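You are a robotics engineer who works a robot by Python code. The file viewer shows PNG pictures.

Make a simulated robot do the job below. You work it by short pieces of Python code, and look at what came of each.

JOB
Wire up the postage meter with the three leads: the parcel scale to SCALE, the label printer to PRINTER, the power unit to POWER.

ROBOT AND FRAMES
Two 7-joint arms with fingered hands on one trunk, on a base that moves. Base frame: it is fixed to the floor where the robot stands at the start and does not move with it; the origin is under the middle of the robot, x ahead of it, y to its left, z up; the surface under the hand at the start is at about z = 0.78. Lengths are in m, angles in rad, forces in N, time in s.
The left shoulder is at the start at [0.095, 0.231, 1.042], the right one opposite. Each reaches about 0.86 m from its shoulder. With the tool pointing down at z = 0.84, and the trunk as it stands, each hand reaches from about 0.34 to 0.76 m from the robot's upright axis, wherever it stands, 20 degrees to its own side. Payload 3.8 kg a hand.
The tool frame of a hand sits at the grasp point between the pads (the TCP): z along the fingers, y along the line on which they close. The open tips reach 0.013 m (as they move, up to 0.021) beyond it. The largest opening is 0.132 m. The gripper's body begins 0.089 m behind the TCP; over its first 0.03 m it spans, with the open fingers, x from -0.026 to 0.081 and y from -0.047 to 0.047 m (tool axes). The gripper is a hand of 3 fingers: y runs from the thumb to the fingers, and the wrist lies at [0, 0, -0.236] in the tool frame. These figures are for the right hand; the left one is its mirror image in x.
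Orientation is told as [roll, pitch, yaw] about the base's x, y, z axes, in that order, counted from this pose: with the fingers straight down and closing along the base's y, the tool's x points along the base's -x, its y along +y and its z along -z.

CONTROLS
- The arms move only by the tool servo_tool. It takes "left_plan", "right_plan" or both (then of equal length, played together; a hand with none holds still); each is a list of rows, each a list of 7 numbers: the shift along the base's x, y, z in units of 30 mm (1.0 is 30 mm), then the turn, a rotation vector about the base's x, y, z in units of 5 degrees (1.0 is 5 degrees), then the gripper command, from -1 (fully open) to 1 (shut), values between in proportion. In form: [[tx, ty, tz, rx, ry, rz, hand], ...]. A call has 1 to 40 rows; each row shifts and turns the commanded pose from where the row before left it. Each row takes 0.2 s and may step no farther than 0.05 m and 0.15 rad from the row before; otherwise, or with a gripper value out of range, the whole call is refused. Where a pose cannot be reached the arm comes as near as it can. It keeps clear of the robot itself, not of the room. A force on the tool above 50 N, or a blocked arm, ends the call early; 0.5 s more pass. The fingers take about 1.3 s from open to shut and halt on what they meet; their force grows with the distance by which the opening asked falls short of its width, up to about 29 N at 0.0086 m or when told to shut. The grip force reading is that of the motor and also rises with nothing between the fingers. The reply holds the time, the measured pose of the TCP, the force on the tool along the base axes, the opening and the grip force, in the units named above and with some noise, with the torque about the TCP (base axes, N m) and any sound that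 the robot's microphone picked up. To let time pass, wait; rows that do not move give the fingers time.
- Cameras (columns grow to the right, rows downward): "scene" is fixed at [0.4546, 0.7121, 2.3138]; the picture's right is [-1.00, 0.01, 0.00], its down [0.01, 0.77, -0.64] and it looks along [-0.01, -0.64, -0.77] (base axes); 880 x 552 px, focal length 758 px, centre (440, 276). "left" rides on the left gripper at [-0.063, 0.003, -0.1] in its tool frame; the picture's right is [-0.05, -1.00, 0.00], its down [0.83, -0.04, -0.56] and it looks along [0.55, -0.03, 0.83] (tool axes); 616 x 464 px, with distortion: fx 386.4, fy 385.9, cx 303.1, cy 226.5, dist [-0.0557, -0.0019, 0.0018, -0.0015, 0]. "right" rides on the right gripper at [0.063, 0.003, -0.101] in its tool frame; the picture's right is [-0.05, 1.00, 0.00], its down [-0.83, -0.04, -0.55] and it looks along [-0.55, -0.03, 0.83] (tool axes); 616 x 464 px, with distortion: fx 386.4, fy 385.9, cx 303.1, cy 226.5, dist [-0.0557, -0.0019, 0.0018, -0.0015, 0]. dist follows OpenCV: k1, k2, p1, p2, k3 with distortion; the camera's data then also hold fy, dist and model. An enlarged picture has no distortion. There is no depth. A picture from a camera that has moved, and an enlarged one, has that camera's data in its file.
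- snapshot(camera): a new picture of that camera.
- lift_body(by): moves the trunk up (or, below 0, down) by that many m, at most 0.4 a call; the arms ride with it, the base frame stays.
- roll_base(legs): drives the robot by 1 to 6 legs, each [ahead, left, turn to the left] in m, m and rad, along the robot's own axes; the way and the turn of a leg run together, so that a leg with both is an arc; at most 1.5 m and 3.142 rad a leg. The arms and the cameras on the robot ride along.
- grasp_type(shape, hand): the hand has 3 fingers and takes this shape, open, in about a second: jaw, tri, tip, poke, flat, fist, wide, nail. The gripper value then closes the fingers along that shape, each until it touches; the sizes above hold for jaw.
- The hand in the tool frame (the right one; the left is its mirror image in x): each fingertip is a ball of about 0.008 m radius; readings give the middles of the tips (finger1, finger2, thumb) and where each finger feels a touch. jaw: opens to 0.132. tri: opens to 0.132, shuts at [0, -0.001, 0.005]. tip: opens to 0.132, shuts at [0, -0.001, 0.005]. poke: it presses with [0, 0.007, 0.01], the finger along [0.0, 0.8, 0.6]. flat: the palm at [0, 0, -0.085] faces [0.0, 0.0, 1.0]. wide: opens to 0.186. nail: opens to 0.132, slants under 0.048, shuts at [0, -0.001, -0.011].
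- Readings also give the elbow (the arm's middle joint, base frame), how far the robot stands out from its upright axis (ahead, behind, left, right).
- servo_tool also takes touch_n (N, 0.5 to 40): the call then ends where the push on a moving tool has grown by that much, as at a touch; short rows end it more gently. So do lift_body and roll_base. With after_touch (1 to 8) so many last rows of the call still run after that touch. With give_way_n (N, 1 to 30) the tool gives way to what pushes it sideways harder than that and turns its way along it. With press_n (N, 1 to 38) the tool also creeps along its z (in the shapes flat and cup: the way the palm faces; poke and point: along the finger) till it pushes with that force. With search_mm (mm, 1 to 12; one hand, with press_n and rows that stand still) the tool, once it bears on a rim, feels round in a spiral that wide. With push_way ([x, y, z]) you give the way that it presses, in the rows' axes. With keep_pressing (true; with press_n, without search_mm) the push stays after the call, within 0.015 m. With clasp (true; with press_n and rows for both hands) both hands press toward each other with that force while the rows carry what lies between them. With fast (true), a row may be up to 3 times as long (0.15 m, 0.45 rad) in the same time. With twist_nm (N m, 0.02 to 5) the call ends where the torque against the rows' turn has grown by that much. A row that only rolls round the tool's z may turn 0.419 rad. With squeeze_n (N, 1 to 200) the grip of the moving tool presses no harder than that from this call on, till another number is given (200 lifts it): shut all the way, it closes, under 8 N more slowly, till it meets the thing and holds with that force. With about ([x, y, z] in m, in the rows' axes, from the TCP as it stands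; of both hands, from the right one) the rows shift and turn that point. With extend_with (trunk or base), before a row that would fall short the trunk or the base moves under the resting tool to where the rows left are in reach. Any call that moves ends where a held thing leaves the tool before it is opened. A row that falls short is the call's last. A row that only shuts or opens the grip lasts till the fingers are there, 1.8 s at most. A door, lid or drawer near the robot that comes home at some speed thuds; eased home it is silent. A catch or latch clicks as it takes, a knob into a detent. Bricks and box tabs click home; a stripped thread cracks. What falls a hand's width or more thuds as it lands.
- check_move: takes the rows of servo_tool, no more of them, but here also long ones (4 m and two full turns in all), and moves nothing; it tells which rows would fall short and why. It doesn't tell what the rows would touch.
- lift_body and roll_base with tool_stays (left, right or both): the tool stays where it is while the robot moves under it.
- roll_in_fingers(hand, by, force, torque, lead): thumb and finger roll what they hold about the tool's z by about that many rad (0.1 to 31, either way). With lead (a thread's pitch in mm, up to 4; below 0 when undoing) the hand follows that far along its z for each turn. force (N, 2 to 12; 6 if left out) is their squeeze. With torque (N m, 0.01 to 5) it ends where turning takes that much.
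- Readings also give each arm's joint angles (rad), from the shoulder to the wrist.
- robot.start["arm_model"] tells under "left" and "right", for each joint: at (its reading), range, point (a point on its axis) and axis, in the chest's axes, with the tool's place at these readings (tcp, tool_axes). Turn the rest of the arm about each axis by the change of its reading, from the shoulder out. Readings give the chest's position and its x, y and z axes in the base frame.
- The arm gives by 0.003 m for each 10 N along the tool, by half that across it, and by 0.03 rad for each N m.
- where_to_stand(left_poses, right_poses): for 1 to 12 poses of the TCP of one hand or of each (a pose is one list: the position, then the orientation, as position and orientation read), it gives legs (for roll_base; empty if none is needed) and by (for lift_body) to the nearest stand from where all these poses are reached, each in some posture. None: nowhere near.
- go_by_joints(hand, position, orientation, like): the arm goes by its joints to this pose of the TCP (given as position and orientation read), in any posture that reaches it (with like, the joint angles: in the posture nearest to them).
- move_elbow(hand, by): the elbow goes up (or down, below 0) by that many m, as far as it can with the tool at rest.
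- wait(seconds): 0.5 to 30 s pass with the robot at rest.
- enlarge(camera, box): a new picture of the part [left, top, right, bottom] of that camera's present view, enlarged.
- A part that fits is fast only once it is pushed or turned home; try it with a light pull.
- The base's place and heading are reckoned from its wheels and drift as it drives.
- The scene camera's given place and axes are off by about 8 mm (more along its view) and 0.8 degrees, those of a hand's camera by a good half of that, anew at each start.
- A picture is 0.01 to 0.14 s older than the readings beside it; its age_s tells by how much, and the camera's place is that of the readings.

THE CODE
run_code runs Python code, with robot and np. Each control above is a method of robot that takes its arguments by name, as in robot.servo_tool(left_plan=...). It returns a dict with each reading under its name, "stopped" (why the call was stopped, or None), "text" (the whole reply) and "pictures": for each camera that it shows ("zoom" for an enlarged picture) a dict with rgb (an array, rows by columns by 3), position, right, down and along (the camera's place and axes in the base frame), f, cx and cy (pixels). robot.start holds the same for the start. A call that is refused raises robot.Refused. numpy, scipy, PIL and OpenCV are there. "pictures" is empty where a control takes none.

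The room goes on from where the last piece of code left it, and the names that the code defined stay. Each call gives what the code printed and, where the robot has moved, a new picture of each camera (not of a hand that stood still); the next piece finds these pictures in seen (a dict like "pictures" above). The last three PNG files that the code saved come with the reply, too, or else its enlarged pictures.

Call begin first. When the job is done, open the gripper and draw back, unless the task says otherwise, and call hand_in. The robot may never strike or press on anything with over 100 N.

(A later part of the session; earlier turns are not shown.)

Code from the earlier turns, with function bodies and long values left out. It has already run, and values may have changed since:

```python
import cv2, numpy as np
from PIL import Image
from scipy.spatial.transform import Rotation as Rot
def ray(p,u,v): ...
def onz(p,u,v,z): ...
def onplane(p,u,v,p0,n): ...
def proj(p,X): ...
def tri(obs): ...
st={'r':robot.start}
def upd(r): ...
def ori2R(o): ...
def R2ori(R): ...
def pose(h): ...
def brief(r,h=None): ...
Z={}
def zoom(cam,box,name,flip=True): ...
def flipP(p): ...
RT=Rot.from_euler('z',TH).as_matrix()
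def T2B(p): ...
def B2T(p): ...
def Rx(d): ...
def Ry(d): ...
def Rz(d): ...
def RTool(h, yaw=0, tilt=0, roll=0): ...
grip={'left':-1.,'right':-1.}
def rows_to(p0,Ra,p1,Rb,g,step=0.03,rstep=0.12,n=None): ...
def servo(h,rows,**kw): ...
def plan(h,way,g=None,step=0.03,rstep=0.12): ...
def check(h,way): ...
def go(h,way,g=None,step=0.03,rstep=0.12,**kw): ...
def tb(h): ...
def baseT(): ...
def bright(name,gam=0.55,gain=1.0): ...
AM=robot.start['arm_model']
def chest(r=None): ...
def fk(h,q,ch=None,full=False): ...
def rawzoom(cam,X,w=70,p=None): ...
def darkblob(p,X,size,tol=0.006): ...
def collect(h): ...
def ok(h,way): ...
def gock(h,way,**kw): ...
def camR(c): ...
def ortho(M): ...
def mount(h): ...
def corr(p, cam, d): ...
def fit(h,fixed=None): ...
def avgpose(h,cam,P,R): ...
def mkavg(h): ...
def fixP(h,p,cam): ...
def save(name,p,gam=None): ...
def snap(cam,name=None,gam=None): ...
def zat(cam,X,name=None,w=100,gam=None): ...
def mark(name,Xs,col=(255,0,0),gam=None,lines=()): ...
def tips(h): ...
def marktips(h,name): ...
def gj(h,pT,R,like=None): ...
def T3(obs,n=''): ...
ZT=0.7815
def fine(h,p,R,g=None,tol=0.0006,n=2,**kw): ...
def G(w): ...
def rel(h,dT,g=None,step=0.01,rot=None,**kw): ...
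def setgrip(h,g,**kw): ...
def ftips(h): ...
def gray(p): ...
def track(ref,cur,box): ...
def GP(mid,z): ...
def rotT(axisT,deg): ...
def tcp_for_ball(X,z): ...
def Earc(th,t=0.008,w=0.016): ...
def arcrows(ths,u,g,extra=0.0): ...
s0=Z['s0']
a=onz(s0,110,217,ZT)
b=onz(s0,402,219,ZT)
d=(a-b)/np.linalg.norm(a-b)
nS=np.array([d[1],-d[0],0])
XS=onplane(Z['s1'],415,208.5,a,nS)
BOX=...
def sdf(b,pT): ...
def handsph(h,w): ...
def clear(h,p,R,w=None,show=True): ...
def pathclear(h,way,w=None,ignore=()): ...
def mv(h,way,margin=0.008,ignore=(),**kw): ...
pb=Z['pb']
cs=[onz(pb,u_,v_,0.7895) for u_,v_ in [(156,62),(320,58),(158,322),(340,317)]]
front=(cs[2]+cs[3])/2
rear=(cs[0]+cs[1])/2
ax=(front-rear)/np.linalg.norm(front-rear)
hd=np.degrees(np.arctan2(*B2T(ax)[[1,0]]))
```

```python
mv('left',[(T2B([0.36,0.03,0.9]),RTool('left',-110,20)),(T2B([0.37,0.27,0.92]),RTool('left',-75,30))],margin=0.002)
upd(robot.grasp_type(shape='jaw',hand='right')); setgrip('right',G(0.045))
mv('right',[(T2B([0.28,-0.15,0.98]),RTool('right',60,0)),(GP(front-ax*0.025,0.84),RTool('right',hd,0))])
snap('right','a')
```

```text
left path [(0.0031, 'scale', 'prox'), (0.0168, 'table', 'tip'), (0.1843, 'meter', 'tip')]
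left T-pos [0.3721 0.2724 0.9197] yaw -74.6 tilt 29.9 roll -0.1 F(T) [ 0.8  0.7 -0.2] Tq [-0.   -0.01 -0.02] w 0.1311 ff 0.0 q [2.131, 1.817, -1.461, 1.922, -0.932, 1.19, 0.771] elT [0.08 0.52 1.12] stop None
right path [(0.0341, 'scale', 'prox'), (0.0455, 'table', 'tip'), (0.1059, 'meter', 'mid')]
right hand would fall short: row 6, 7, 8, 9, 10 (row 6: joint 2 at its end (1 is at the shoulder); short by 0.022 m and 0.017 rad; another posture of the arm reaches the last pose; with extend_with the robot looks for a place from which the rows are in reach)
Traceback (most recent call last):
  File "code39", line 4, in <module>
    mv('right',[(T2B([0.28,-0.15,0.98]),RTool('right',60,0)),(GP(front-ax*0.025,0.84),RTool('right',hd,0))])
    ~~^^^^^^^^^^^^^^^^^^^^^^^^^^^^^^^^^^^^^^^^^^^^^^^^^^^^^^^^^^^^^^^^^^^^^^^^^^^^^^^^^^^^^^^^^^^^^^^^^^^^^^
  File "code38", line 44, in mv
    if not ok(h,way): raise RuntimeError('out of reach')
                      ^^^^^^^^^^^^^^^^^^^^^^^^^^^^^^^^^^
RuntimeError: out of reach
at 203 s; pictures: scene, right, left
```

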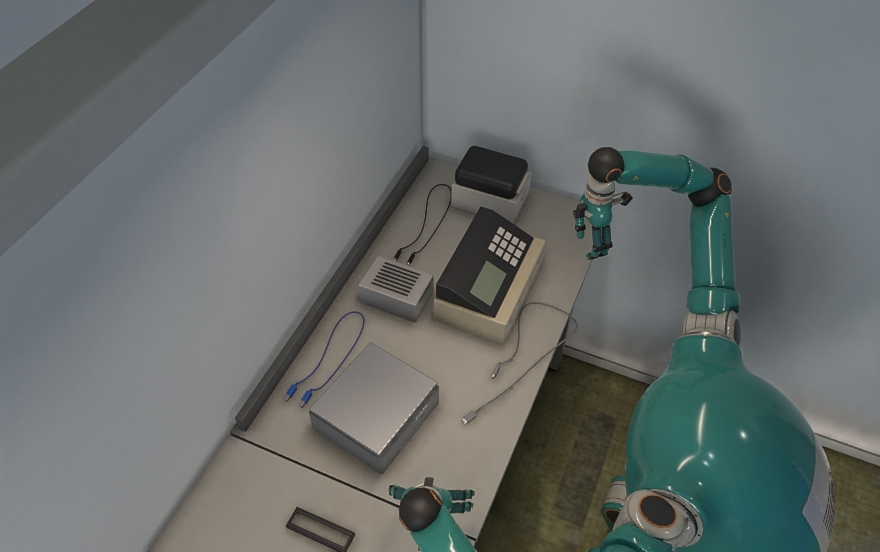

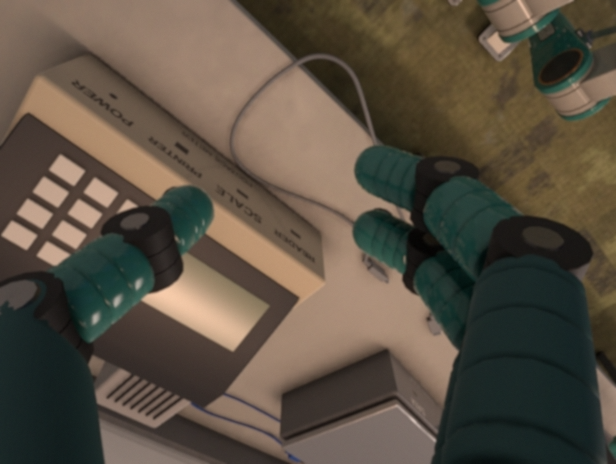

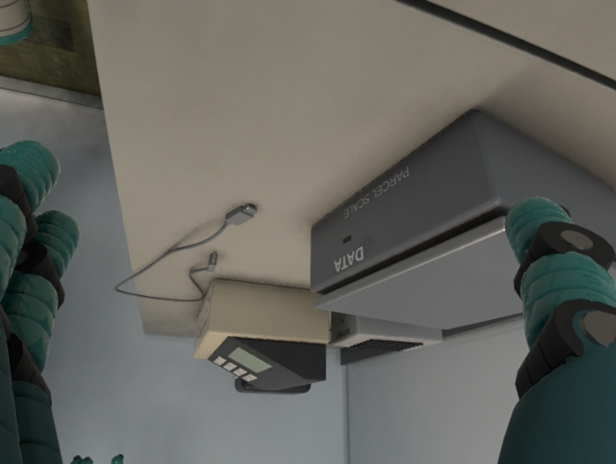

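```python
def ik(h,p,R,q0,ch=None,it=60):
    lim=np.array(AM[h]['range']); q=np.array(q0,float)
    for i in range(it):
        P,Rr,pts,axs=fk(h,q,ch,True)
        e=np.r_[p-P,0.3*Rot.from_matrix(R@Rr.T).as_rotvec()]
        J=np.array([np.r_[np.cross(a,P-x),0.3*a] for a,x in zip(axs,pts)]).T
        if np.linalg.norm(e)<1e-4: break
        dq=J.T@np.linalg.solve(J@J.T+1e-4*np.eye(6),e); dq*=min(1,0.4/np.abs(dq).max())
        q=np.clip(q+dq,lim[:,0],lim[:,1])
    return q,np.linalg.norm(e),pts
def chest_at(aT,lT,headT,dz=0):
    b=st['r']['robot x, y, heading']; pc,Rc=chest()
    Rb=Rot.from_euler('z',b[2]).as_matrix(); loc=Rb.T@(pc-np.array([b[0],b[1],0])); Rl_=Rb.T@Rc
    Rn=RT@Rz(headT); return T2B([aT,lT,dz])+Rn@loc,Rn@Rl_
def postures(h,p,R,ch=None,n=14,seed=0,show=4):
    lim=np.array(AM[h]['range']); rng=np.random.default_rng(seed); out=[]
    for i in range(n):
        q0=np.array([rng.uniform(0,2.8),rng.uniform(0.3,2.4),rng.uniform(-2,1),1.6,rng.uniform(-1.6,-0.5),1.4,rng.uniform(-2,2.8)])
        q,e,pts=ik(h,p,R,q0,ch)
        if e<1e-3: out.append((np.minimum(q-lim[:,0],lim[:,1]-q).min(),q,B2T(pts[3])))
    out.sort(key=lambda x:-x[0])
    for m,q,el in out[:show]: print('  m %.2f'%m,q.round(2),'elbow',el.round(2))
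    return out
for stand in [(-0.122,-0.007,0),(-0.1,0.15,0),(-0.1,0.15,-15),(-0.06,0.25,-12)]:
    ch=chest_at(*stand); print(stand)
    print(' pick'); postures('right',T2B([0.383,0.005,0.795]),RTool('right',72),ch,show=2)
    print(' ins'); postures('right',T2B([0.46,0.077,0.83]),RTool('right',-4),ch,show=2)
```

```text
(-0.122, -0.007, 0)
 pick
  m 0.60 [ 2.19  0.69 -1.52  1.61 -1.42  1.4   1.7 ] elbow [ 0.3  -0.28  1.08]
  m 0.60 [ 2.37  0.67 -1.77  1.61 -1.25  1.22  1.65] elbow [ 0.29 -0.26  1.13]
 ins
  m 0.40 [ 2.49  0.32 -1.98  0.96 -0.88  1.28  2.6 ] elbow [ 0.28 -0.15  1.13]
  m 0.29 [ 2.29  0.36 -1.53  0.97 -1.32  1.5   2.71] elbow [ 0.29 -0.17  1.08]
(-0.1, 0.15, 0)
 pick
  m 0.54 [ 2.33  1.15 -1.8   1.98 -1.37  1.22  1.55] elbow [ 0.26 -0.25  1.13]
  m 0.53 [ 2.19  1.16 -1.62  1.98 -1.42  1.32  1.57] elbow [ 0.27 -0.26  1.1 ]
 ins
  m 0.35 [ 2.53  0.82 -2.01  1.54 -1.04  1.16  2.65] elbow [ 0.29 -0.15  1.17]
  m 0.34 [ 2.51  0.83 -1.98  1.54 -1.07  1.18  2.66] elbow [ 0.29 -0.15  1.17]
(-0.1, 0.15, -15)
 pick
  m 0.65 [ 2.32  0.76 -1.71  1.68 -1.32  1.26  1.4 ] elbow [ 0.22 -0.23  1.11]
  m 0.62 [ 2.19  0.77 -1.53  1.68 -1.42  1.39  1.42] elbow [ 0.23 -0.24  1.08]
 ins
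  m 0.47 [ 2.5   0.41 -1.93  1.15 -0.95  1.25  2.45] elbow [ 0.24 -0.11  1.14]
  m 0.45 [ 2.28  0.44 -1.51  1.15 -1.34  1.49  2.56] elbow [ 0.26 -0.14  1.09]
(-0.06, 0.25, -12)
 pick
  m 0.54 [ 2.31  1.15 -1.78  1.97 -1.37  1.23  1.34] elbow [ 0.21 -0.22  1.13]
  m 0.54 [ 2.17  1.17 -1.6   1.98 -1.43  1.33  1.36] elbow [ 0.21 -0.23  1.1 ]
 ins
  m 0.46 [ 2.5   0.82 -1.94  1.59 -1.1   1.18  2.52] elbow [ 0.26 -0.12  1.17]
  m 0.46 [ 2.5   0.82 -1.94  1.59 -1.1   1.18  2.52] elbow [ 0.26 -0.12  1.17]
at 203 s; pictures: none, as the robot has not moved
```

```python
r=gj('right',[0.29,-0.15,1.04],RTool('right',55,0),like=[2.6,1.1,-1.7,1.7,-1.0,1.6,1.6])
mv('right',[(GP(front-ax*0.03,0.835),RTool('right',hd,0))])
snap('right','a')
zat('right',front-ax*0.012,'pr',w=160,gam=0.8); mark('pr',cs,gam=0.8)
```

```text
right T-pos [ 0.2914 -0.151   1.0401] yaw 54.7 tilt -0.2 roll 0.0 F(T) [-0.5  0.6  0.4] Tq [-0.03 -0.01  0.01] w 0.0446 ff 0.1 q [2.637, 1.264, -1.405, 1.932, -0.942, 1.758, 1.913] elT [ 0.19 -0.42  1.21] stop None
right path [(0.0379, 'scale', 'prox'), (0.0405, 'table', 'tip'), (0.1197, 'meter2', 'mid')]
right T-pos [ 0.3758 -0.0058  0.8341] yaw 64.6 tilt 0.1 roll 0.3 F(T) [0.1 0.4 0.8] Tq [-0.01 -0.02  0.03] w 0.0446 ff 0.0 q [2.311, 0.749, -1.566, 1.66, -1.309, 1.396, 1.812] elT [ 0.29 -0.29  1.11] stop None
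at 210 s; pictures: scene, right, a.png, pr.png
```

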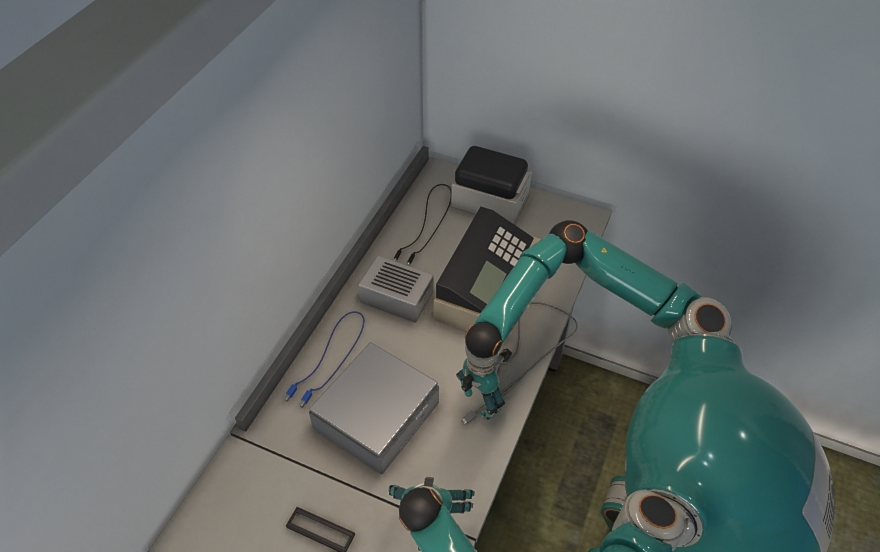

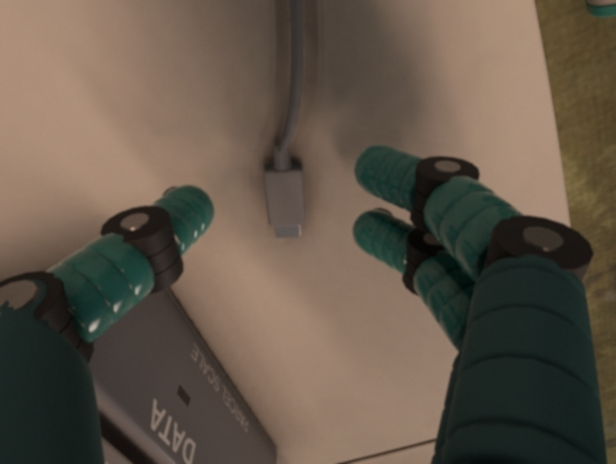

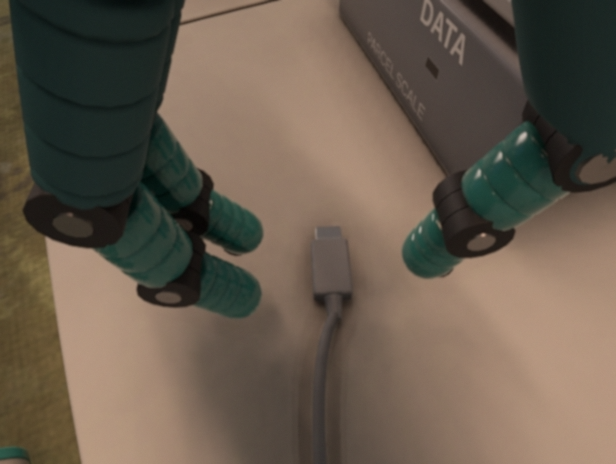

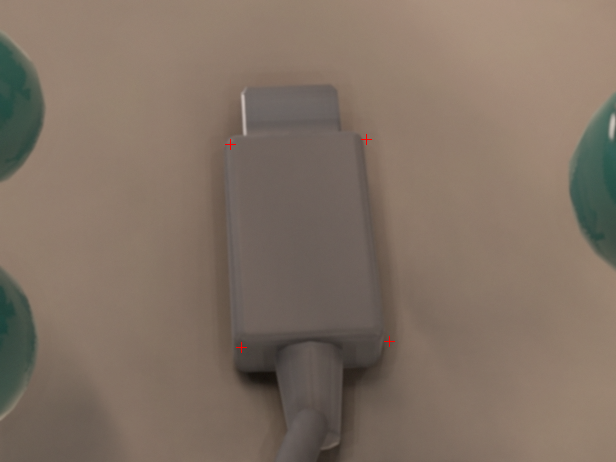

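```python
def mark(name,Xs,col=(255,0,0),gam=None,lines=()):
    p=Z[name]; a=p['rgb'].copy()
    if gam: a=((a/255.)**gam*255).astype(np.uint8)
    for X in Xs:
        u,v=proj(p,X); cv2.drawMarker(a,(int(round(u)),int(round(v))),col,cv2.MARKER_CROSS,12,2)
    for A,B in lines:
        cv2.line(a,tuple(int(round(x)) for x in proj(p,A)),tuple(int(round(x)) for x in proj(p,B)),(0,255,0),1,cv2.LINE_AA)
    Image.fromarray(a).save(name+'.png')
def plugpose(name,pts,z):
    cs=[onz(Z[name],u_,v_,z) for u_,v_ in pts] # rear l, rear r, front l, front r
    front=(cs[2]+cs[3])/2; rear=(cs[0]+cs[1])/2; ax=(front-rear)/np.linalg.norm(front-rear); hd=np.degrees(np.arctan2(*B2T(ax)[[1,0]]))
    print('front',B2T(front),'hd %.1f'%hd,'len %.4f'%np.linalg.norm(front-rear),'w %.4f %.4f'%(np.linalg.norm(cs[0]-cs[1]),np.linalg.norm(cs[2]-cs[3])))
    return front,ax,hd
front,ax,hd=plugpose('pr',[(233,343),(385,338),(226,137),(364,132)],0.7895)
lf=np.array([-ax[1],ax[0],0]); Rg=RTool('right',hd+9,0)
pg=front-ax*0.0195-lf*0.0008
setgrip('right',G(0.03))
go('right',[(GP(pg,0.803),Rg)],step=0.008)
go('right',[(GP(pg,0.791),Rg)],step=0.001,touch_n=2); tb('right'); ftips('right')
snap('right','a')
```

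```text
front [0.3924 0.0242 0.7895] hd 63.6 len 0.0271 w 0.0166 0.0165
STOPPED stopped in row 10 (right hand): the force on the tool changed by as much as was asked; the commanded pose now lies on the row's line, as far along as the tool got
right T-pos [0.3851 0.0075 0.7951] yaw 72.7 tilt 0.1 roll -0.2 F(T) [0.3 0.9 0.1] Tq [ 0.    0.02 -0.03] w 0.031 ff 0.1 q [2.267, 0.686, -1.614, 1.606, -1.361, 1.333, 1.669] elT [ 0.3  -0.27  1.09] stop stopped in row 10 (right hand): the force on the tool changed by as much as was asked; the commanded pose now lies on the row's line, as far along as the tool got
[[0.0114, 0.0235, 0.005], [-0.0118, 0.0229, 0.0057], [-0.0003, -0.0244, 0.004]] []
at 215 s; pictures: scene, right, a.png
```

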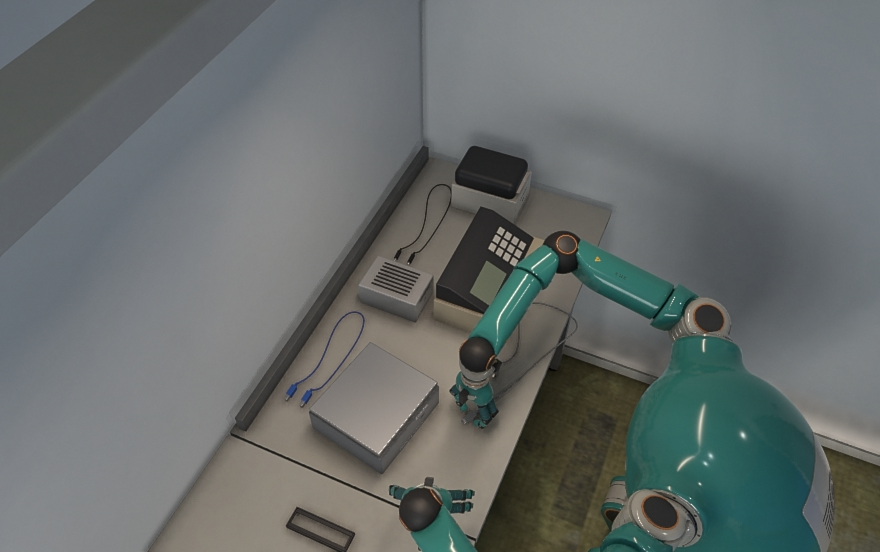

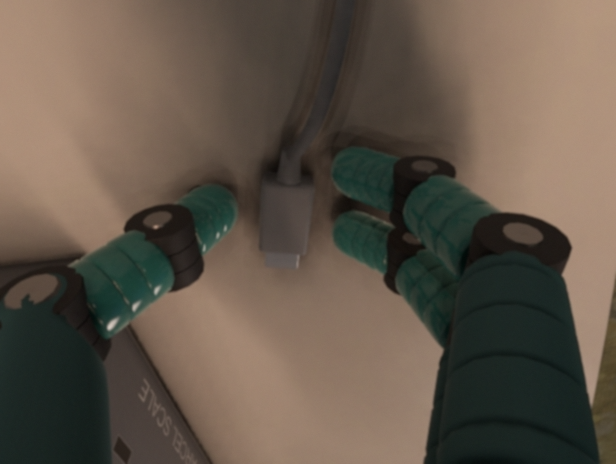

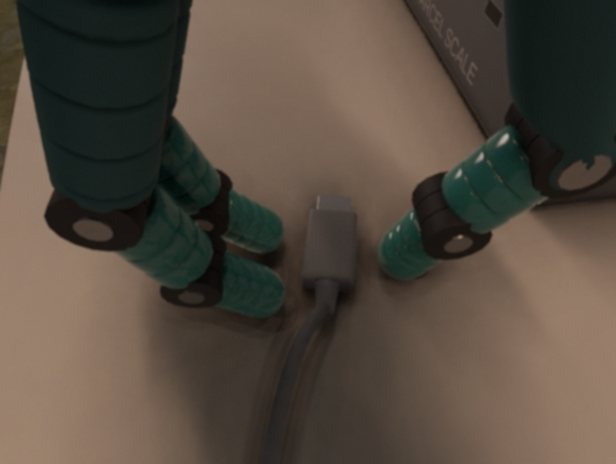

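```python
P,R=pose('right')
go('right',[(P,Rot.from_rotvec(ax*np.radians(2.0)).as_matrix()@R)]); tb('right')
r=servo('right',[[0,0,0,0,0,0,grip['right']]]*4,press_n=2.5); tb('right'); ftips('right')
r=servo('right',[[0,0,0,0,0,0,1]]*3,press_n=2,squeeze_n=6); tb('right'); ftips('right')
upd(robot.wait(seconds=0.5)); tb('right'); ftips('right')
snap('right','a'); zat('right',pose('right')[0]+[0,0,-0.008],'b',w=220,gam=0.8)
```

```text
right T-pos [0.388  0.0065 0.7945] yaw 72.7 tilt 0.6 roll 1.5 F(T) [-0.5 -0.3  1.6] Tq [-0.02 -0.05  0.03] w 0.0312 ff 0.1 q [2.255, 0.693, -1.602, 1.587, -1.337, 1.333, 1.639] elT [ 0.3  -0.27  1.09] stop None
right T-pos [0.388  0.0065 0.7944] yaw 72.8 tilt 0.6 roll 1.4 F(T) [-0.3 -0.3  2.3] Tq [-0.   -0.09 -0.01] w 0.0312 ff 0.2 q [2.255, 0.691, -1.602, 1.588, -1.339, 1.333, 1.639] elT [ 0.3  -0.27  1.09] stop None
[[0.0114, 0.0235, 0.005], [-0.0118, 0.0229, 0.0057], [-0.0003, -0.0244, 0.004]] ['right_touch: [-, -, [0.0042, -0.0267, 0.0144]]']
right T-pos [0.3878 0.0064 0.794 ] yaw 72.7 tilt 0.6 roll 1.5 F(T) [-0.1 -0.   2. ] Tq [-0.03  0.02  0.03] w 0.0134 ff 5.7 q [2.253, 0.693, -1.602, 1.588, -1.339, 1.333, 1.639] elT [ 0.3  -0.27  1.09] stop None
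[[0.0119, 0.0135, 0.0037], [-0.0113, 0.0133, 0.0054], [-0.0003, -0.0139, 0.0029]] ['right_touch: [[0.0072, 0.0107, 0.0066], [-0.0103, 0.0081, 0.0056], [-0.0016, -0.0067, 0.0045]]']
right T-pos [0.3878 0.0063 0.794 ] yaw 72.7 tilt 0.6 roll 1.5 F(T) [-0.1 -0.6  2.7] Tq [-0.03  0.03 -0.02] w 0.0134 ff 5.9 q [2.253, 0.693, -1.602, 1.588, -1.339, 1.333, 1.639] elT [ 0.3  -0.27  1.09] stop None
[[0.0119, 0.0135, 0.0037], [-0.0113, 0.0133, 0.0054], [-0.0003, -0.0139, 0.0029]] ['right_touch: [[0.0064, 0.01, 0.0056], [-0.0096, 0.0074, 0.0055], [-0.0015, -0.0073, 0.0057]]']
at 219 s; pictures: scene, right, a.png, b.png
```

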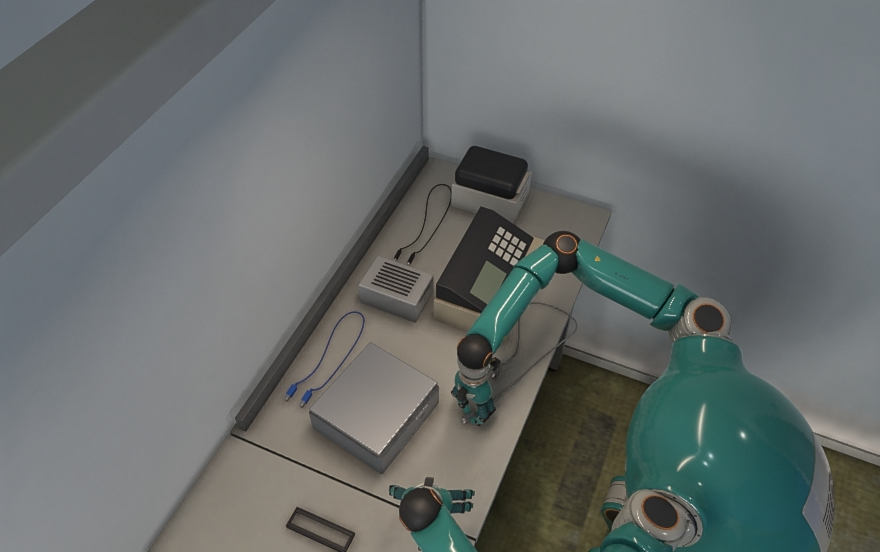

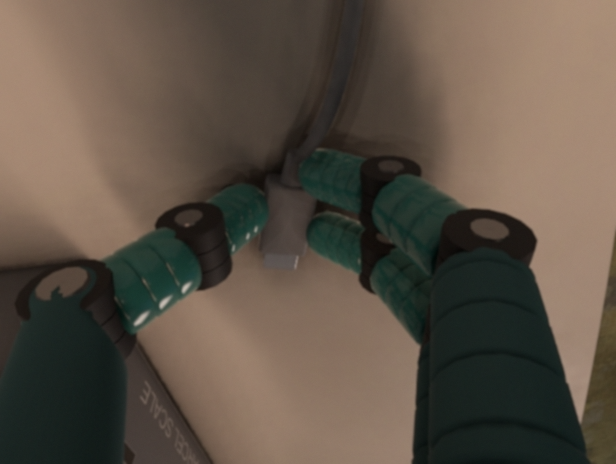

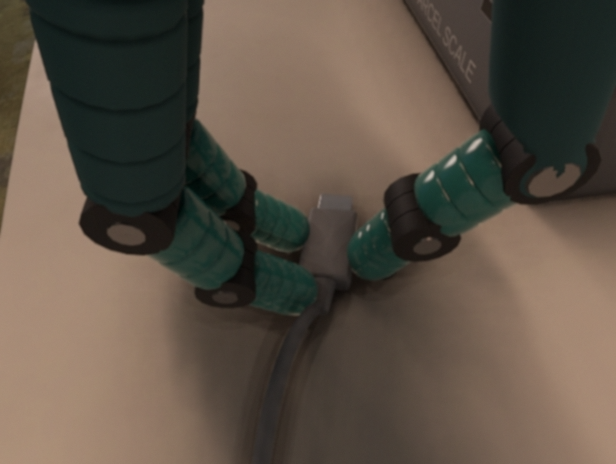

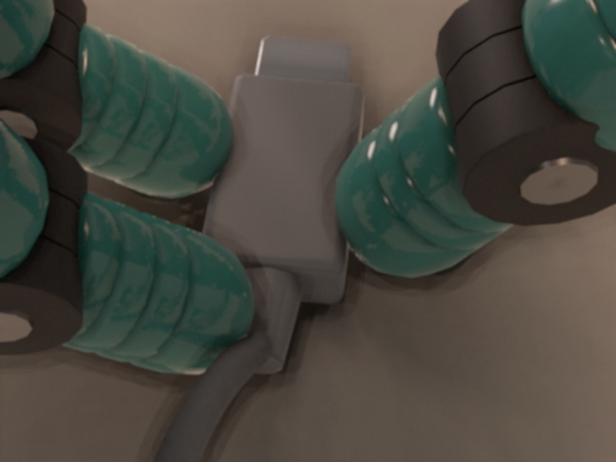

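```python
r=setgrip('right',1,squeeze_n=14); tb('right'); ftips('right')
r=rel('right',[0,0,0.035],step=0.005); tb('right'); ftips('right')
zat('right',pose('right')[0]+[0,0,-0.008],'b',w=220,gam=0.8)
P,R=pose('right')
mv('left',[(T2B([0.37,0.2,0.85]),RTool('left',-85,45))])
snap('left','a'); zat('left',P+[0,0,-0.008],'c',w=110,gam=0.8)
```

```text
right T-pos [0.3878 0.0063 0.794 ] yaw 72.7 tilt 0.6 roll 1.5 F(T) [0.1 0.6 1.8] Tq [0.01 0.   0.  ] w 0.0135 ff 14.4 q [2.253, 0.693, -1.602, 1.588, -1.339, 1.333, 1.639] elT [ 0.3  -0.27  1.09] stop None
[[0.0119, 0.0115, 0.0037], [-0.0113, 0.0133, 0.0054], [-0.0002, -0.0127, 0.0032]] ['right_touch: [[0.0084, 0.0084, 0.0068], [-0.0105, 0.0098, 0.0062], [-0.0018, -0.0067, 0.0052]]']
right T-pos [0.3871 0.0062 0.8295] yaw 72.7 tilt 0.6 roll 1.5 F(T) [0.9 0.1 0.3] Tq [0.   0.02 0.03] w 0.0077 ff 14.2 q [2.3, 0.709, -1.567, 1.581, -1.293, 1.391, 1.628] elT [ 0.29 -0.28  1.11] stop None
[[0.0118, 0.0086, 0.0048], [-0.0113, 0.0132, 0.0062], [0.0004, -0.0072, -0.0005]] ['right_touch: [[0.0069, 0.0069, 0.0121], [-0.0073, 0.0108, 0.0138], [-0.0011, -0.0015, 0.0054]]']
left path [(0.0485, 'table', 'tip'), (0.0565, 'scale', 'tip'), (0.3785, 'rail', 'mid')]
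left T-pos [0.3683 0.1999 0.8485] yaw -85.0 tilt 44.9 roll -0.2 F(T) [ 0.5 -0.4 -0.9] Tq [ 0.    0.   -0.02] w 0.1311 ff 0.1 q [1.986, 1.709, -1.597, 1.944, -0.668, 0.864, 0.356] elT [0.11 0.52 1.1 ] stop None
at 223 s; pictures: scene, right, left, b.png, a.png, c.png
```

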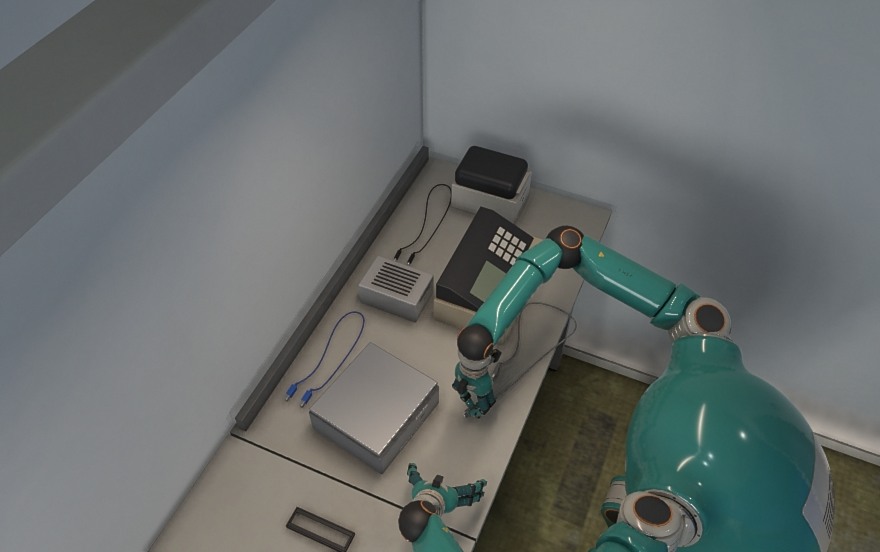

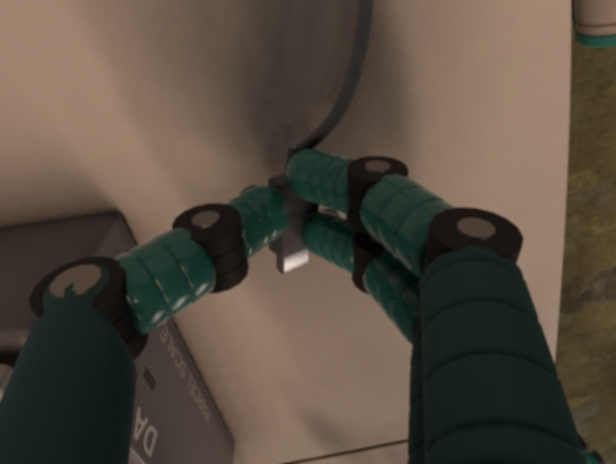

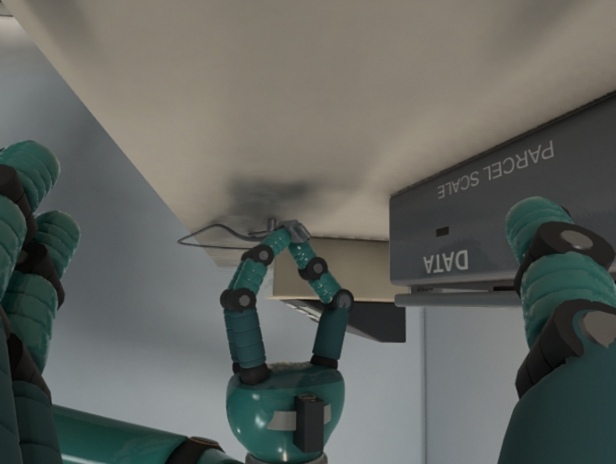

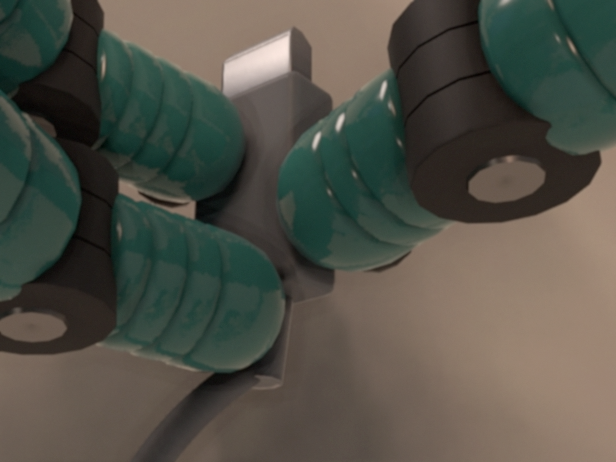

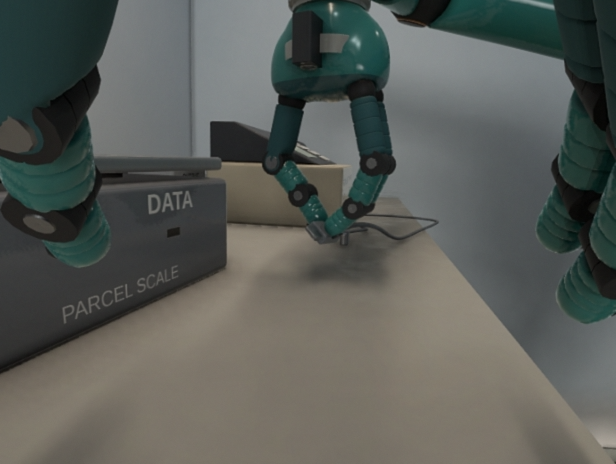

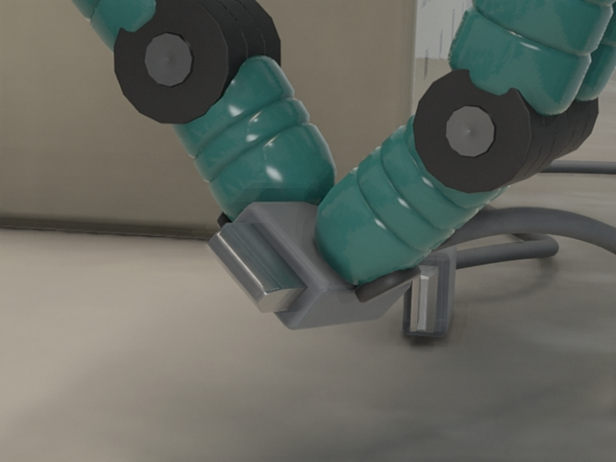

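```python
P,R=pose('right')
Rn=Rot.from_rotvec(ax*np.radians(25)).as_matrix()@R
mv('right',[(P+[0,0,-0.015],Rn)],step=0.01,rstep=0.06)
r=rel('right',[0,0,-0.025],step=0.0012,touch_n=2); tb('right'); ftips('right')
zat('left',pose('right')[0]+[0,0,-0.004],'a',w=110,gam=0.8)
r=setgrip('right',1,squeeze_n=3)
r=servo('right',[[0,0,0,0,0,0,1]]*3,press_n=2)
zat('left',pose('right')[0]+[0,0,-0.004],'b',w=110,gam=0.8); tb('right'); ftips('right')
```

```text
right path [(0.0148, 'scale', 'body'), (0.0151, 'table', 'tip'), (0.1114, 'meter', 'cam')]
right T-pos [0.3851 0.0069 0.814 ] yaw 71.7 tilt 4.4 roll 26.4 F(T) [ 0.4 -0.5 -0.3] Tq [-0.02  0.   -0.01] w 0.0079 ff 14.2 q [2.114, 0.679, -1.449, 1.255, -0.995, 1.518, 1.297] elT [ 0.3  -0.28  1.05] stop None
STOPPED stopped in row 16 (right hand): the force on the tool changed by as much as was asked; the commanded pose now lies on the row's line, as far along as the tool got
right T-pos [0.3864 0.0062 0.7978] yaw 71.7 tilt 4.4 roll 26.4 F(T) [ 1.   0.4 -0.5] Tq [-0.02  0.05  0.01] w 0.0079 ff 13.8 q [2.087, 0.668, -1.457, 1.248, -1.012, 1.497, 1.285] elT [ 0.31 -0.28  1.04] stop stopped in row 16 (right hand): the force on the tool changed by as much as was asked; the commanded pose now lies on the row's line, as far along as the tool got
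[[0.0118, 0.0086, 0.0048], [-0.0113, 0.0132, 0.0062], [0.0001, -0.0071, 0.002]] ['right_touch: [[0.0075, 0.0073, 0.0118], [-0.0082, 0.011, 0.0138], [-0.001, -0.0027, 0.0056]]']
right T-pos [0.3864 0.0067 0.7975] yaw 71.7 tilt 4.3 roll 26.2 F(T) [ 0.9 -1.5  2.3] Tq [-0.01 -0.03 -0.04] w 0.0074 ff 2.8 q [2.089, 0.667, -1.457, 1.246, -1.014, 1.496, 1.285] elT [ 0.3  -0.28  1.04] stop None
[[0.0118, 0.0099, 0.0048], [-0.0117, 0.0134, 0.0048], [0.0001, -0.0087, 0.0029]] ['right_touch: [-, [-0.0082, 0.0119, 0.0141], [0.0035, -0.0065, 0.01]]']
at 230 s; pictures: scene, right, a.png, b.png
```

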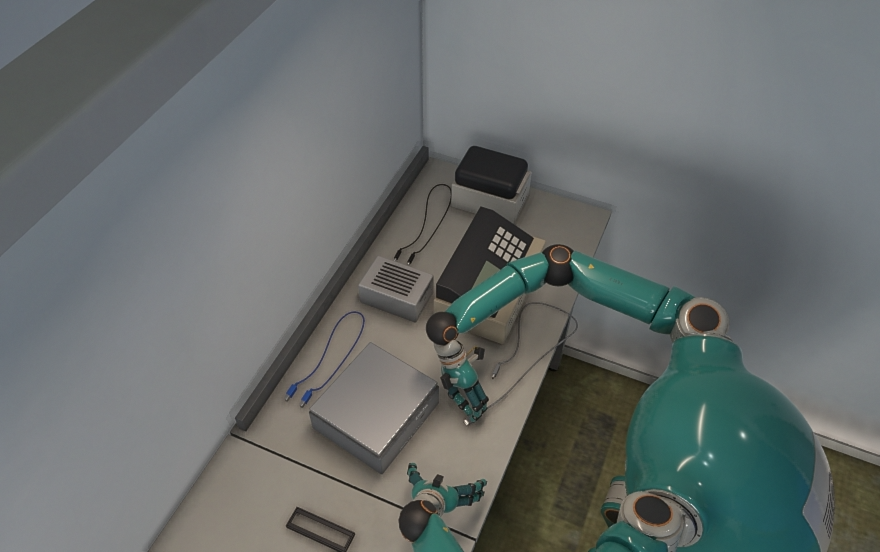

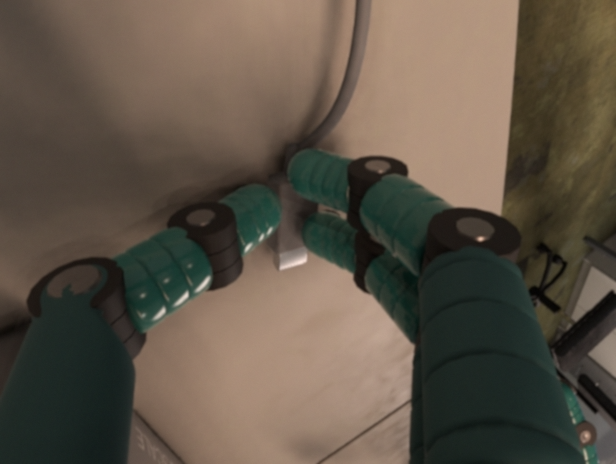

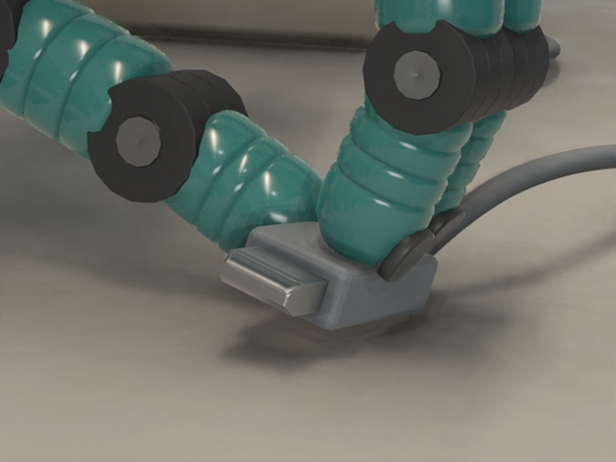

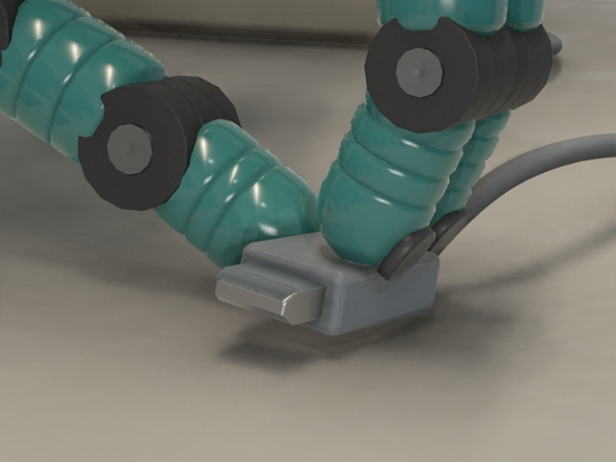

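```python
servo('right',[[0,0,0.001/0.03,0,0,0,G(0.011)],[0,0,0.001/0.03,0,0,0,G(0.014)],[0,0,0.002/0.03,0,0,0,G(0.018)],[0,0,0.003/0.03,0,0,0,G(0.022)],[0,0,0.005/0.03,0,0,0,G(0.024)],[0,0,0.01/0.03,0,0,0,G(0.024)]]); tb('right')
mv('right',[(T2B([0.37,-0.01,0.86]),RTool('right',66,0))])
upd(robot.grasp_type(shape='nail',hand='right')); setgrip('right',G(0.04))
mv('right',[(T2B([0.377,-0.005,0.82]),RTool('right',66,0))])
zat('right',T2B([0.385,0.01,0.787]),'pr',w=180,gam=0.8)
```

```text
right T-pos [0.3847 0.0069 0.8178] yaw 71.7 tilt 4.5 roll 26.1 F(T) [ 0.4 -1.4  0.6] Tq [ 0.01 -0.04 -0.02] w 0.0226 ff 0.1 q [2.117, 0.682, -1.443, 1.258, -0.995, 1.522, 1.304] elT [ 0.3  -0.28  1.05] stop None
right path [(0.0154, 'table', 'tip'), (0.0168, 'scale', 'prox'), (0.1123, 'meter2', 'cam')]
right T-pos [ 0.3711 -0.0102  0.8606] yaw 65.7 tilt 0.0 roll 0.2 F(T) [-0.5  0.4  0.5] Tq [-0.01 -0.02  0.03] w 0.0221 ff 0.1 q [2.353, 0.782, -1.548, 1.682, -1.267, 1.429, 1.792] elT [ 0.29 -0.29  1.13] stop None
right path [(0.0255, 'table', 'tip'), (0.0391, 'scale', 'prox'), (0.1339, 'meter', 'cam')]
right T-pos [ 0.379  -0.0057  0.8184] yaw 66.3 tilt 0.1 roll -0.1 F(T) [ 0.5  0.2 -0.9] Tq [-0.    0.01  0.03] w 0.0401 ff 0.0 q [2.292, 0.742, -1.581, 1.663, -1.337, 1.374, 1.789] elT [ 0.29 -0.29  1.11] stop None
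at 237 s; pictures: scene, right, pr.png
```

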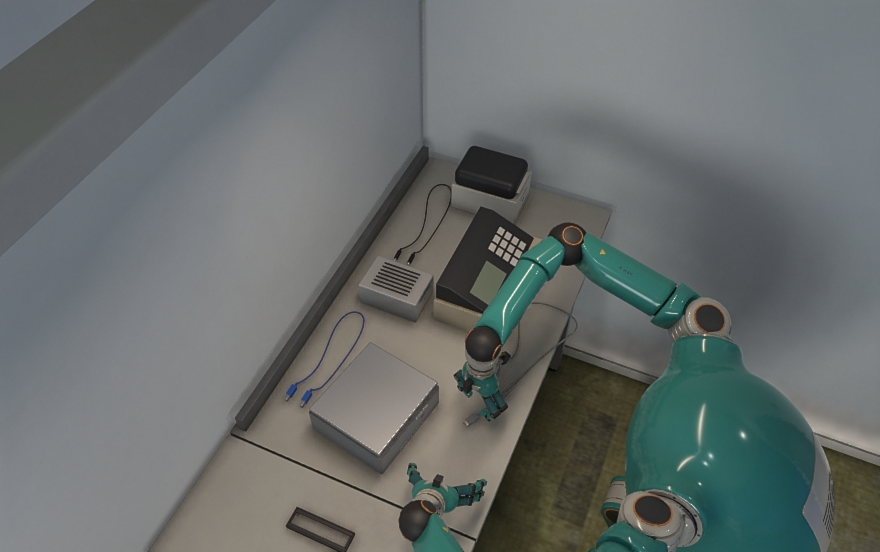

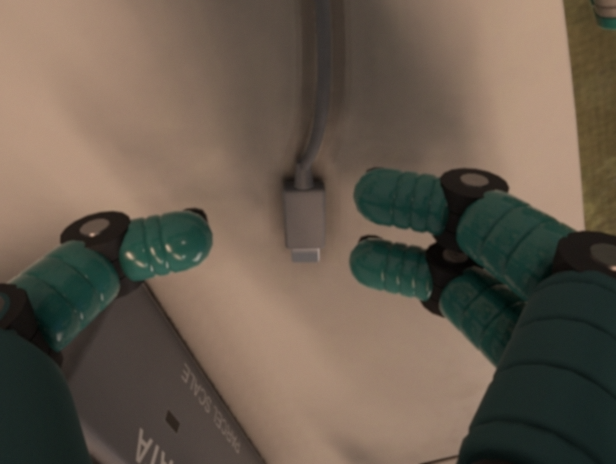

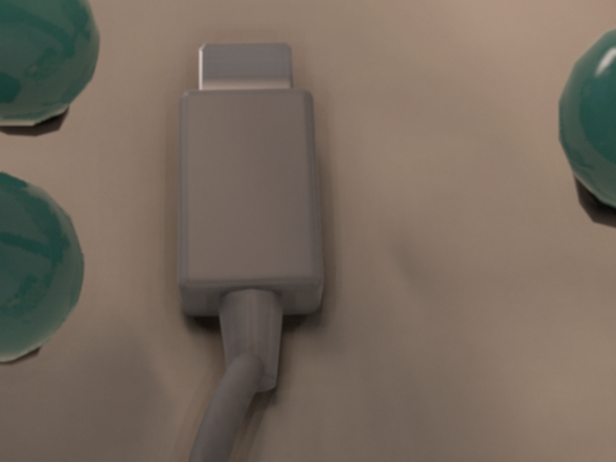

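```python
front,ax,hd=plugpose('pr',[(178,286),(324,284),(181,91),(313,90)],0.7895)
def nailgrasp(h,front,ax,hd,back=0.0185,psi=7,w=0.028,sq=5,side=0.0006,zt=None):
    zt=zt or ZT
    lf=np.array([-ax[1],ax[0],0]); sg=1 if h=='right' else -1
    Rg=RTool(h,hd+sg*psi,0); pg=front-ax*back-sg*lf*side
    setgrip(h,G(w))
    go(h,[(GP(pg,zt+0.016),Rg)],step=0.008)
    go(h,[(GP(pg,zt+0.005),Rg)],step=0.004,touch_n=3)
    rel(h,[0,0,-0.012],step=0.001,touch_n=2); tb(h); ftips(h)
    servo(h,[[0,0,0,0,0,0,grip[h]]]*4,press_n=3); tb(h); ftips(h)
    servo(h,[[0,0,0,0,0,0,1]]*3,press_n=3,squeeze_n=sq); tb(h); ftips(h)
nailgrasp('right',front,ax,hd)
zat('right',pose('right')[0]+[0,0,0.006],'a',w=220,gam=0.8)
zat('left',pose('right')[0]+[0,0,0.008],'b',w=110,gam=0.8)
r=rel('right',[0,0,0.032],step=0.008); tb('right'); ftips('right')
zat('left',pose('right')[0]+[0,0,0.008],'c',w=110,gam=0.8)
```

```text
front [0.387  0.0298 0.7895] hd 64.6 len 0.0277 w 0.0166 0.0166
STOPPED stopped in row 12 (right hand): the force on the tool changed by as much as was asked; the commanded pose now lies on the row's line, as far along as the tool got
right T-pos [0.38   0.013  0.7771] yaw 71.7 tilt -0.2 roll -0.1 F(T) [-0.1 -0.4  0.6] Tq [-0.02 -0.01 -0.02] w 0.0288 ff 0.0 q [2.229, 0.66, -1.606, 1.606, -1.4, 1.326, 1.71] elT [ 0.3  -0.27  1.08] stop stopped in row 12 (right hand): the force on the tool changed by as much as was asked; the commanded pose now lies on the row's line, as far along as the tool got
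[[0.0121, 0.0221, -0.0108], [-0.0122, 0.0219, -0.0109], [0.0, -0.0235, -0.0121]] []
right T-pos [0.3796 0.0133 0.777 ] yaw 71.8 tilt -0.1 roll -0.0 F(T) [-2.2 -0.5  5.1] Tq [0.03 0.05 0.04] w 0.0283 ff 0.0 q [2.227, 0.66, -1.604, 1.606, -1.4, 1.325, 1.71] elT [ 0.3  -0.27  1.08] stop None
[[0.0121, 0.0221, -0.0108], [-0.0122, 0.0219, -0.0109], [0.0, -0.0235, -0.0121]] ['right_touch: [[0.0118, 0.0179, -0.0032], [-0.0116, 0.018, -0.0028], [-0.0004, -0.0229, -0.0035]]']
right T-pos [0.3796 0.0133 0.7769] yaw 71.8 tilt -0.1 roll -0.1 F(T) [ 0.8 -0.3  2.8] Tq [-0.01  0.02 -0.02] w 0.0145 ff 4.9 q [2.227, 0.66, -1.606, 1.606, -1.4, 1.325, 1.712] elT [ 0.3  -0.27  1.08] stop None
[[0.0121, 0.0139, -0.0109], [-0.0119, 0.0127, -0.0111], [-0.0003, -0.0179, -0.0121]] ['right_touch: [[0.0114, 0.0116, -0.0052], [-0.0107, 0.0076, -0.0076], [0.0002, -0.0118, -0.0115]]']
right T-pos [0.3805 0.0122 0.8076] yaw 71.7 tilt -0.1 roll -0.1 F(T) [-0.1 -0.  -0.7] Tq [0.04 0.01 0.  ] w 0.0134 ff 4.6 q [2.271, 0.681, -1.573, 1.609, -1.358, 1.374, 1.702] elT [ 0.3  -0.27  1.09] stop None
[[0.0121, 0.0139, -0.0109], [-0.0119, 0.0127, -0.0111], [0.0001, -0.0167, -0.0119]] ['right_touch: [[0.0099, 0.0077, -0.0107], [-0.0109, 0.0072, -0.0106], [0.0, -0.0107, -0.0123]]']
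at 247 s; pictures: scene, right, a.png, b.png, c.png
```

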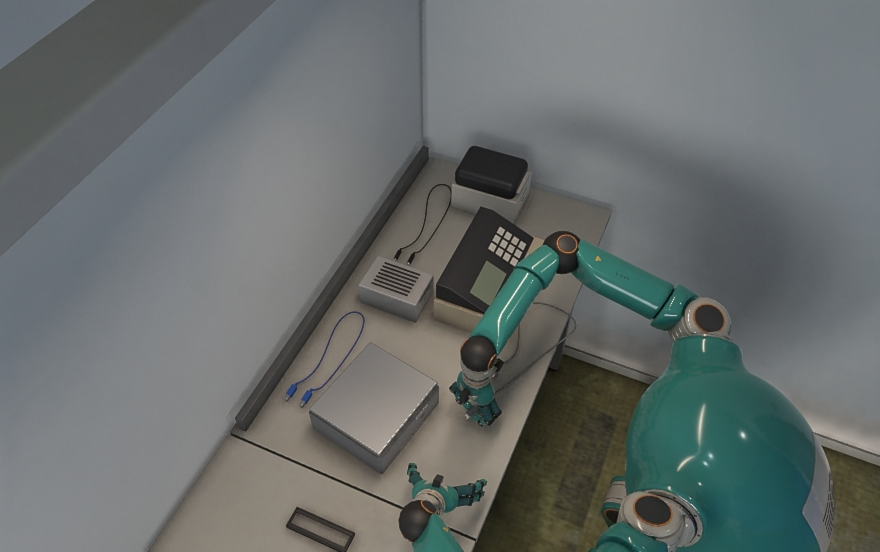

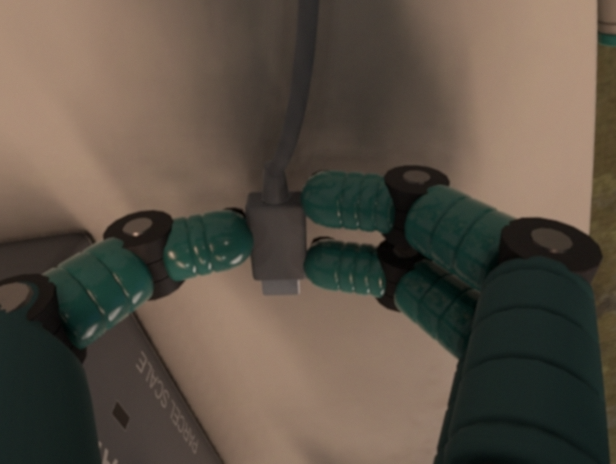

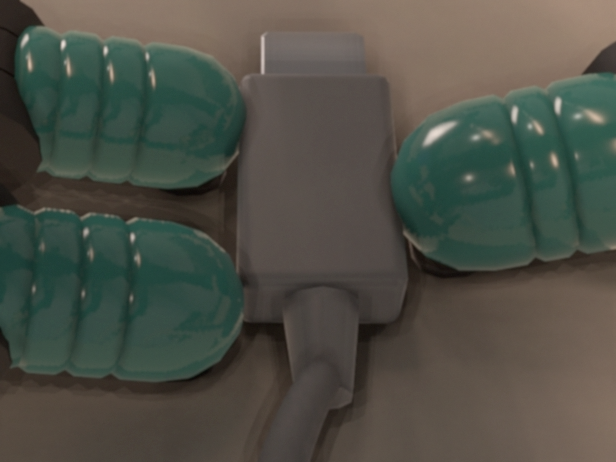

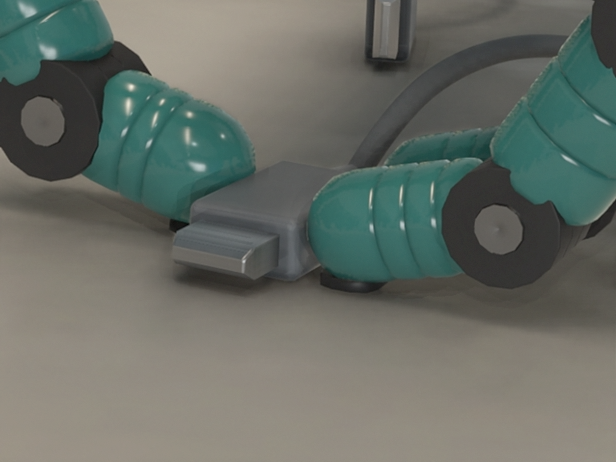

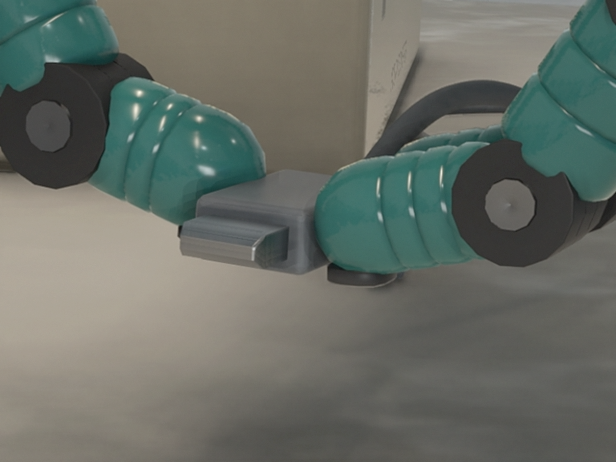

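```python
r=setgrip('right',1,squeeze_n=8); upd(robot.wait(seconds=1)); tb('right'); ftips('right')
P,R=pose('right')
mv('left',[(T2B([0.40,0.125,0.835]),RTool('left',-95,45))])
upd(robot.wait(seconds=0.5))
P,R=pose('right')
zat('right',P+[0,0,0.008]+ax*0.01,'a',w=170,gam=0.8)
zat('left',P+[0,0,0.009]+ax*0.015,'b',w=90,gam=0.8)
```

```text
right T-pos [0.3804 0.0123 0.8073] yaw 71.8 tilt -0.1 roll -0.1 F(T) [ 0.   0.1 -0.6] Tq [ 0.03  0.   -0.01] w 0.0124 ff 7.9 q [2.269, 0.679, -1.573, 1.607, -1.358, 1.374, 1.702] elT [ 0.3  -0.27  1.09] stop None
[[0.0122, 0.0139, -0.0109], [-0.0119, 0.0127, -0.0111], [0.0001, -0.0167, -0.0119]] ['right_touch: [[0.0097, 0.0071, -0.0107], [-0.011, 0.0057, -0.0109], [-0.0003, -0.0097, -0.0128]]']
left path [(0.0084, 'scale', 'mid'), (0.0335, 'table', 'tip'), (0.3119, 'meter', 'tip')]
left T-pos [0.3989 0.1258 0.8324] yaw -94.7 tilt 44.9 roll -0.4 F(T) [0.3 0.9 0.3] Tq [0. 0. 0.] w 0.1311 ff 0.1 q [1.981, 1.421, -1.555, 1.77, -0.686, 0.916, 0.33] elT [0.19 0.47 1.07] stop None
at 250 s; pictures: scene, left, a.png, b.png
```

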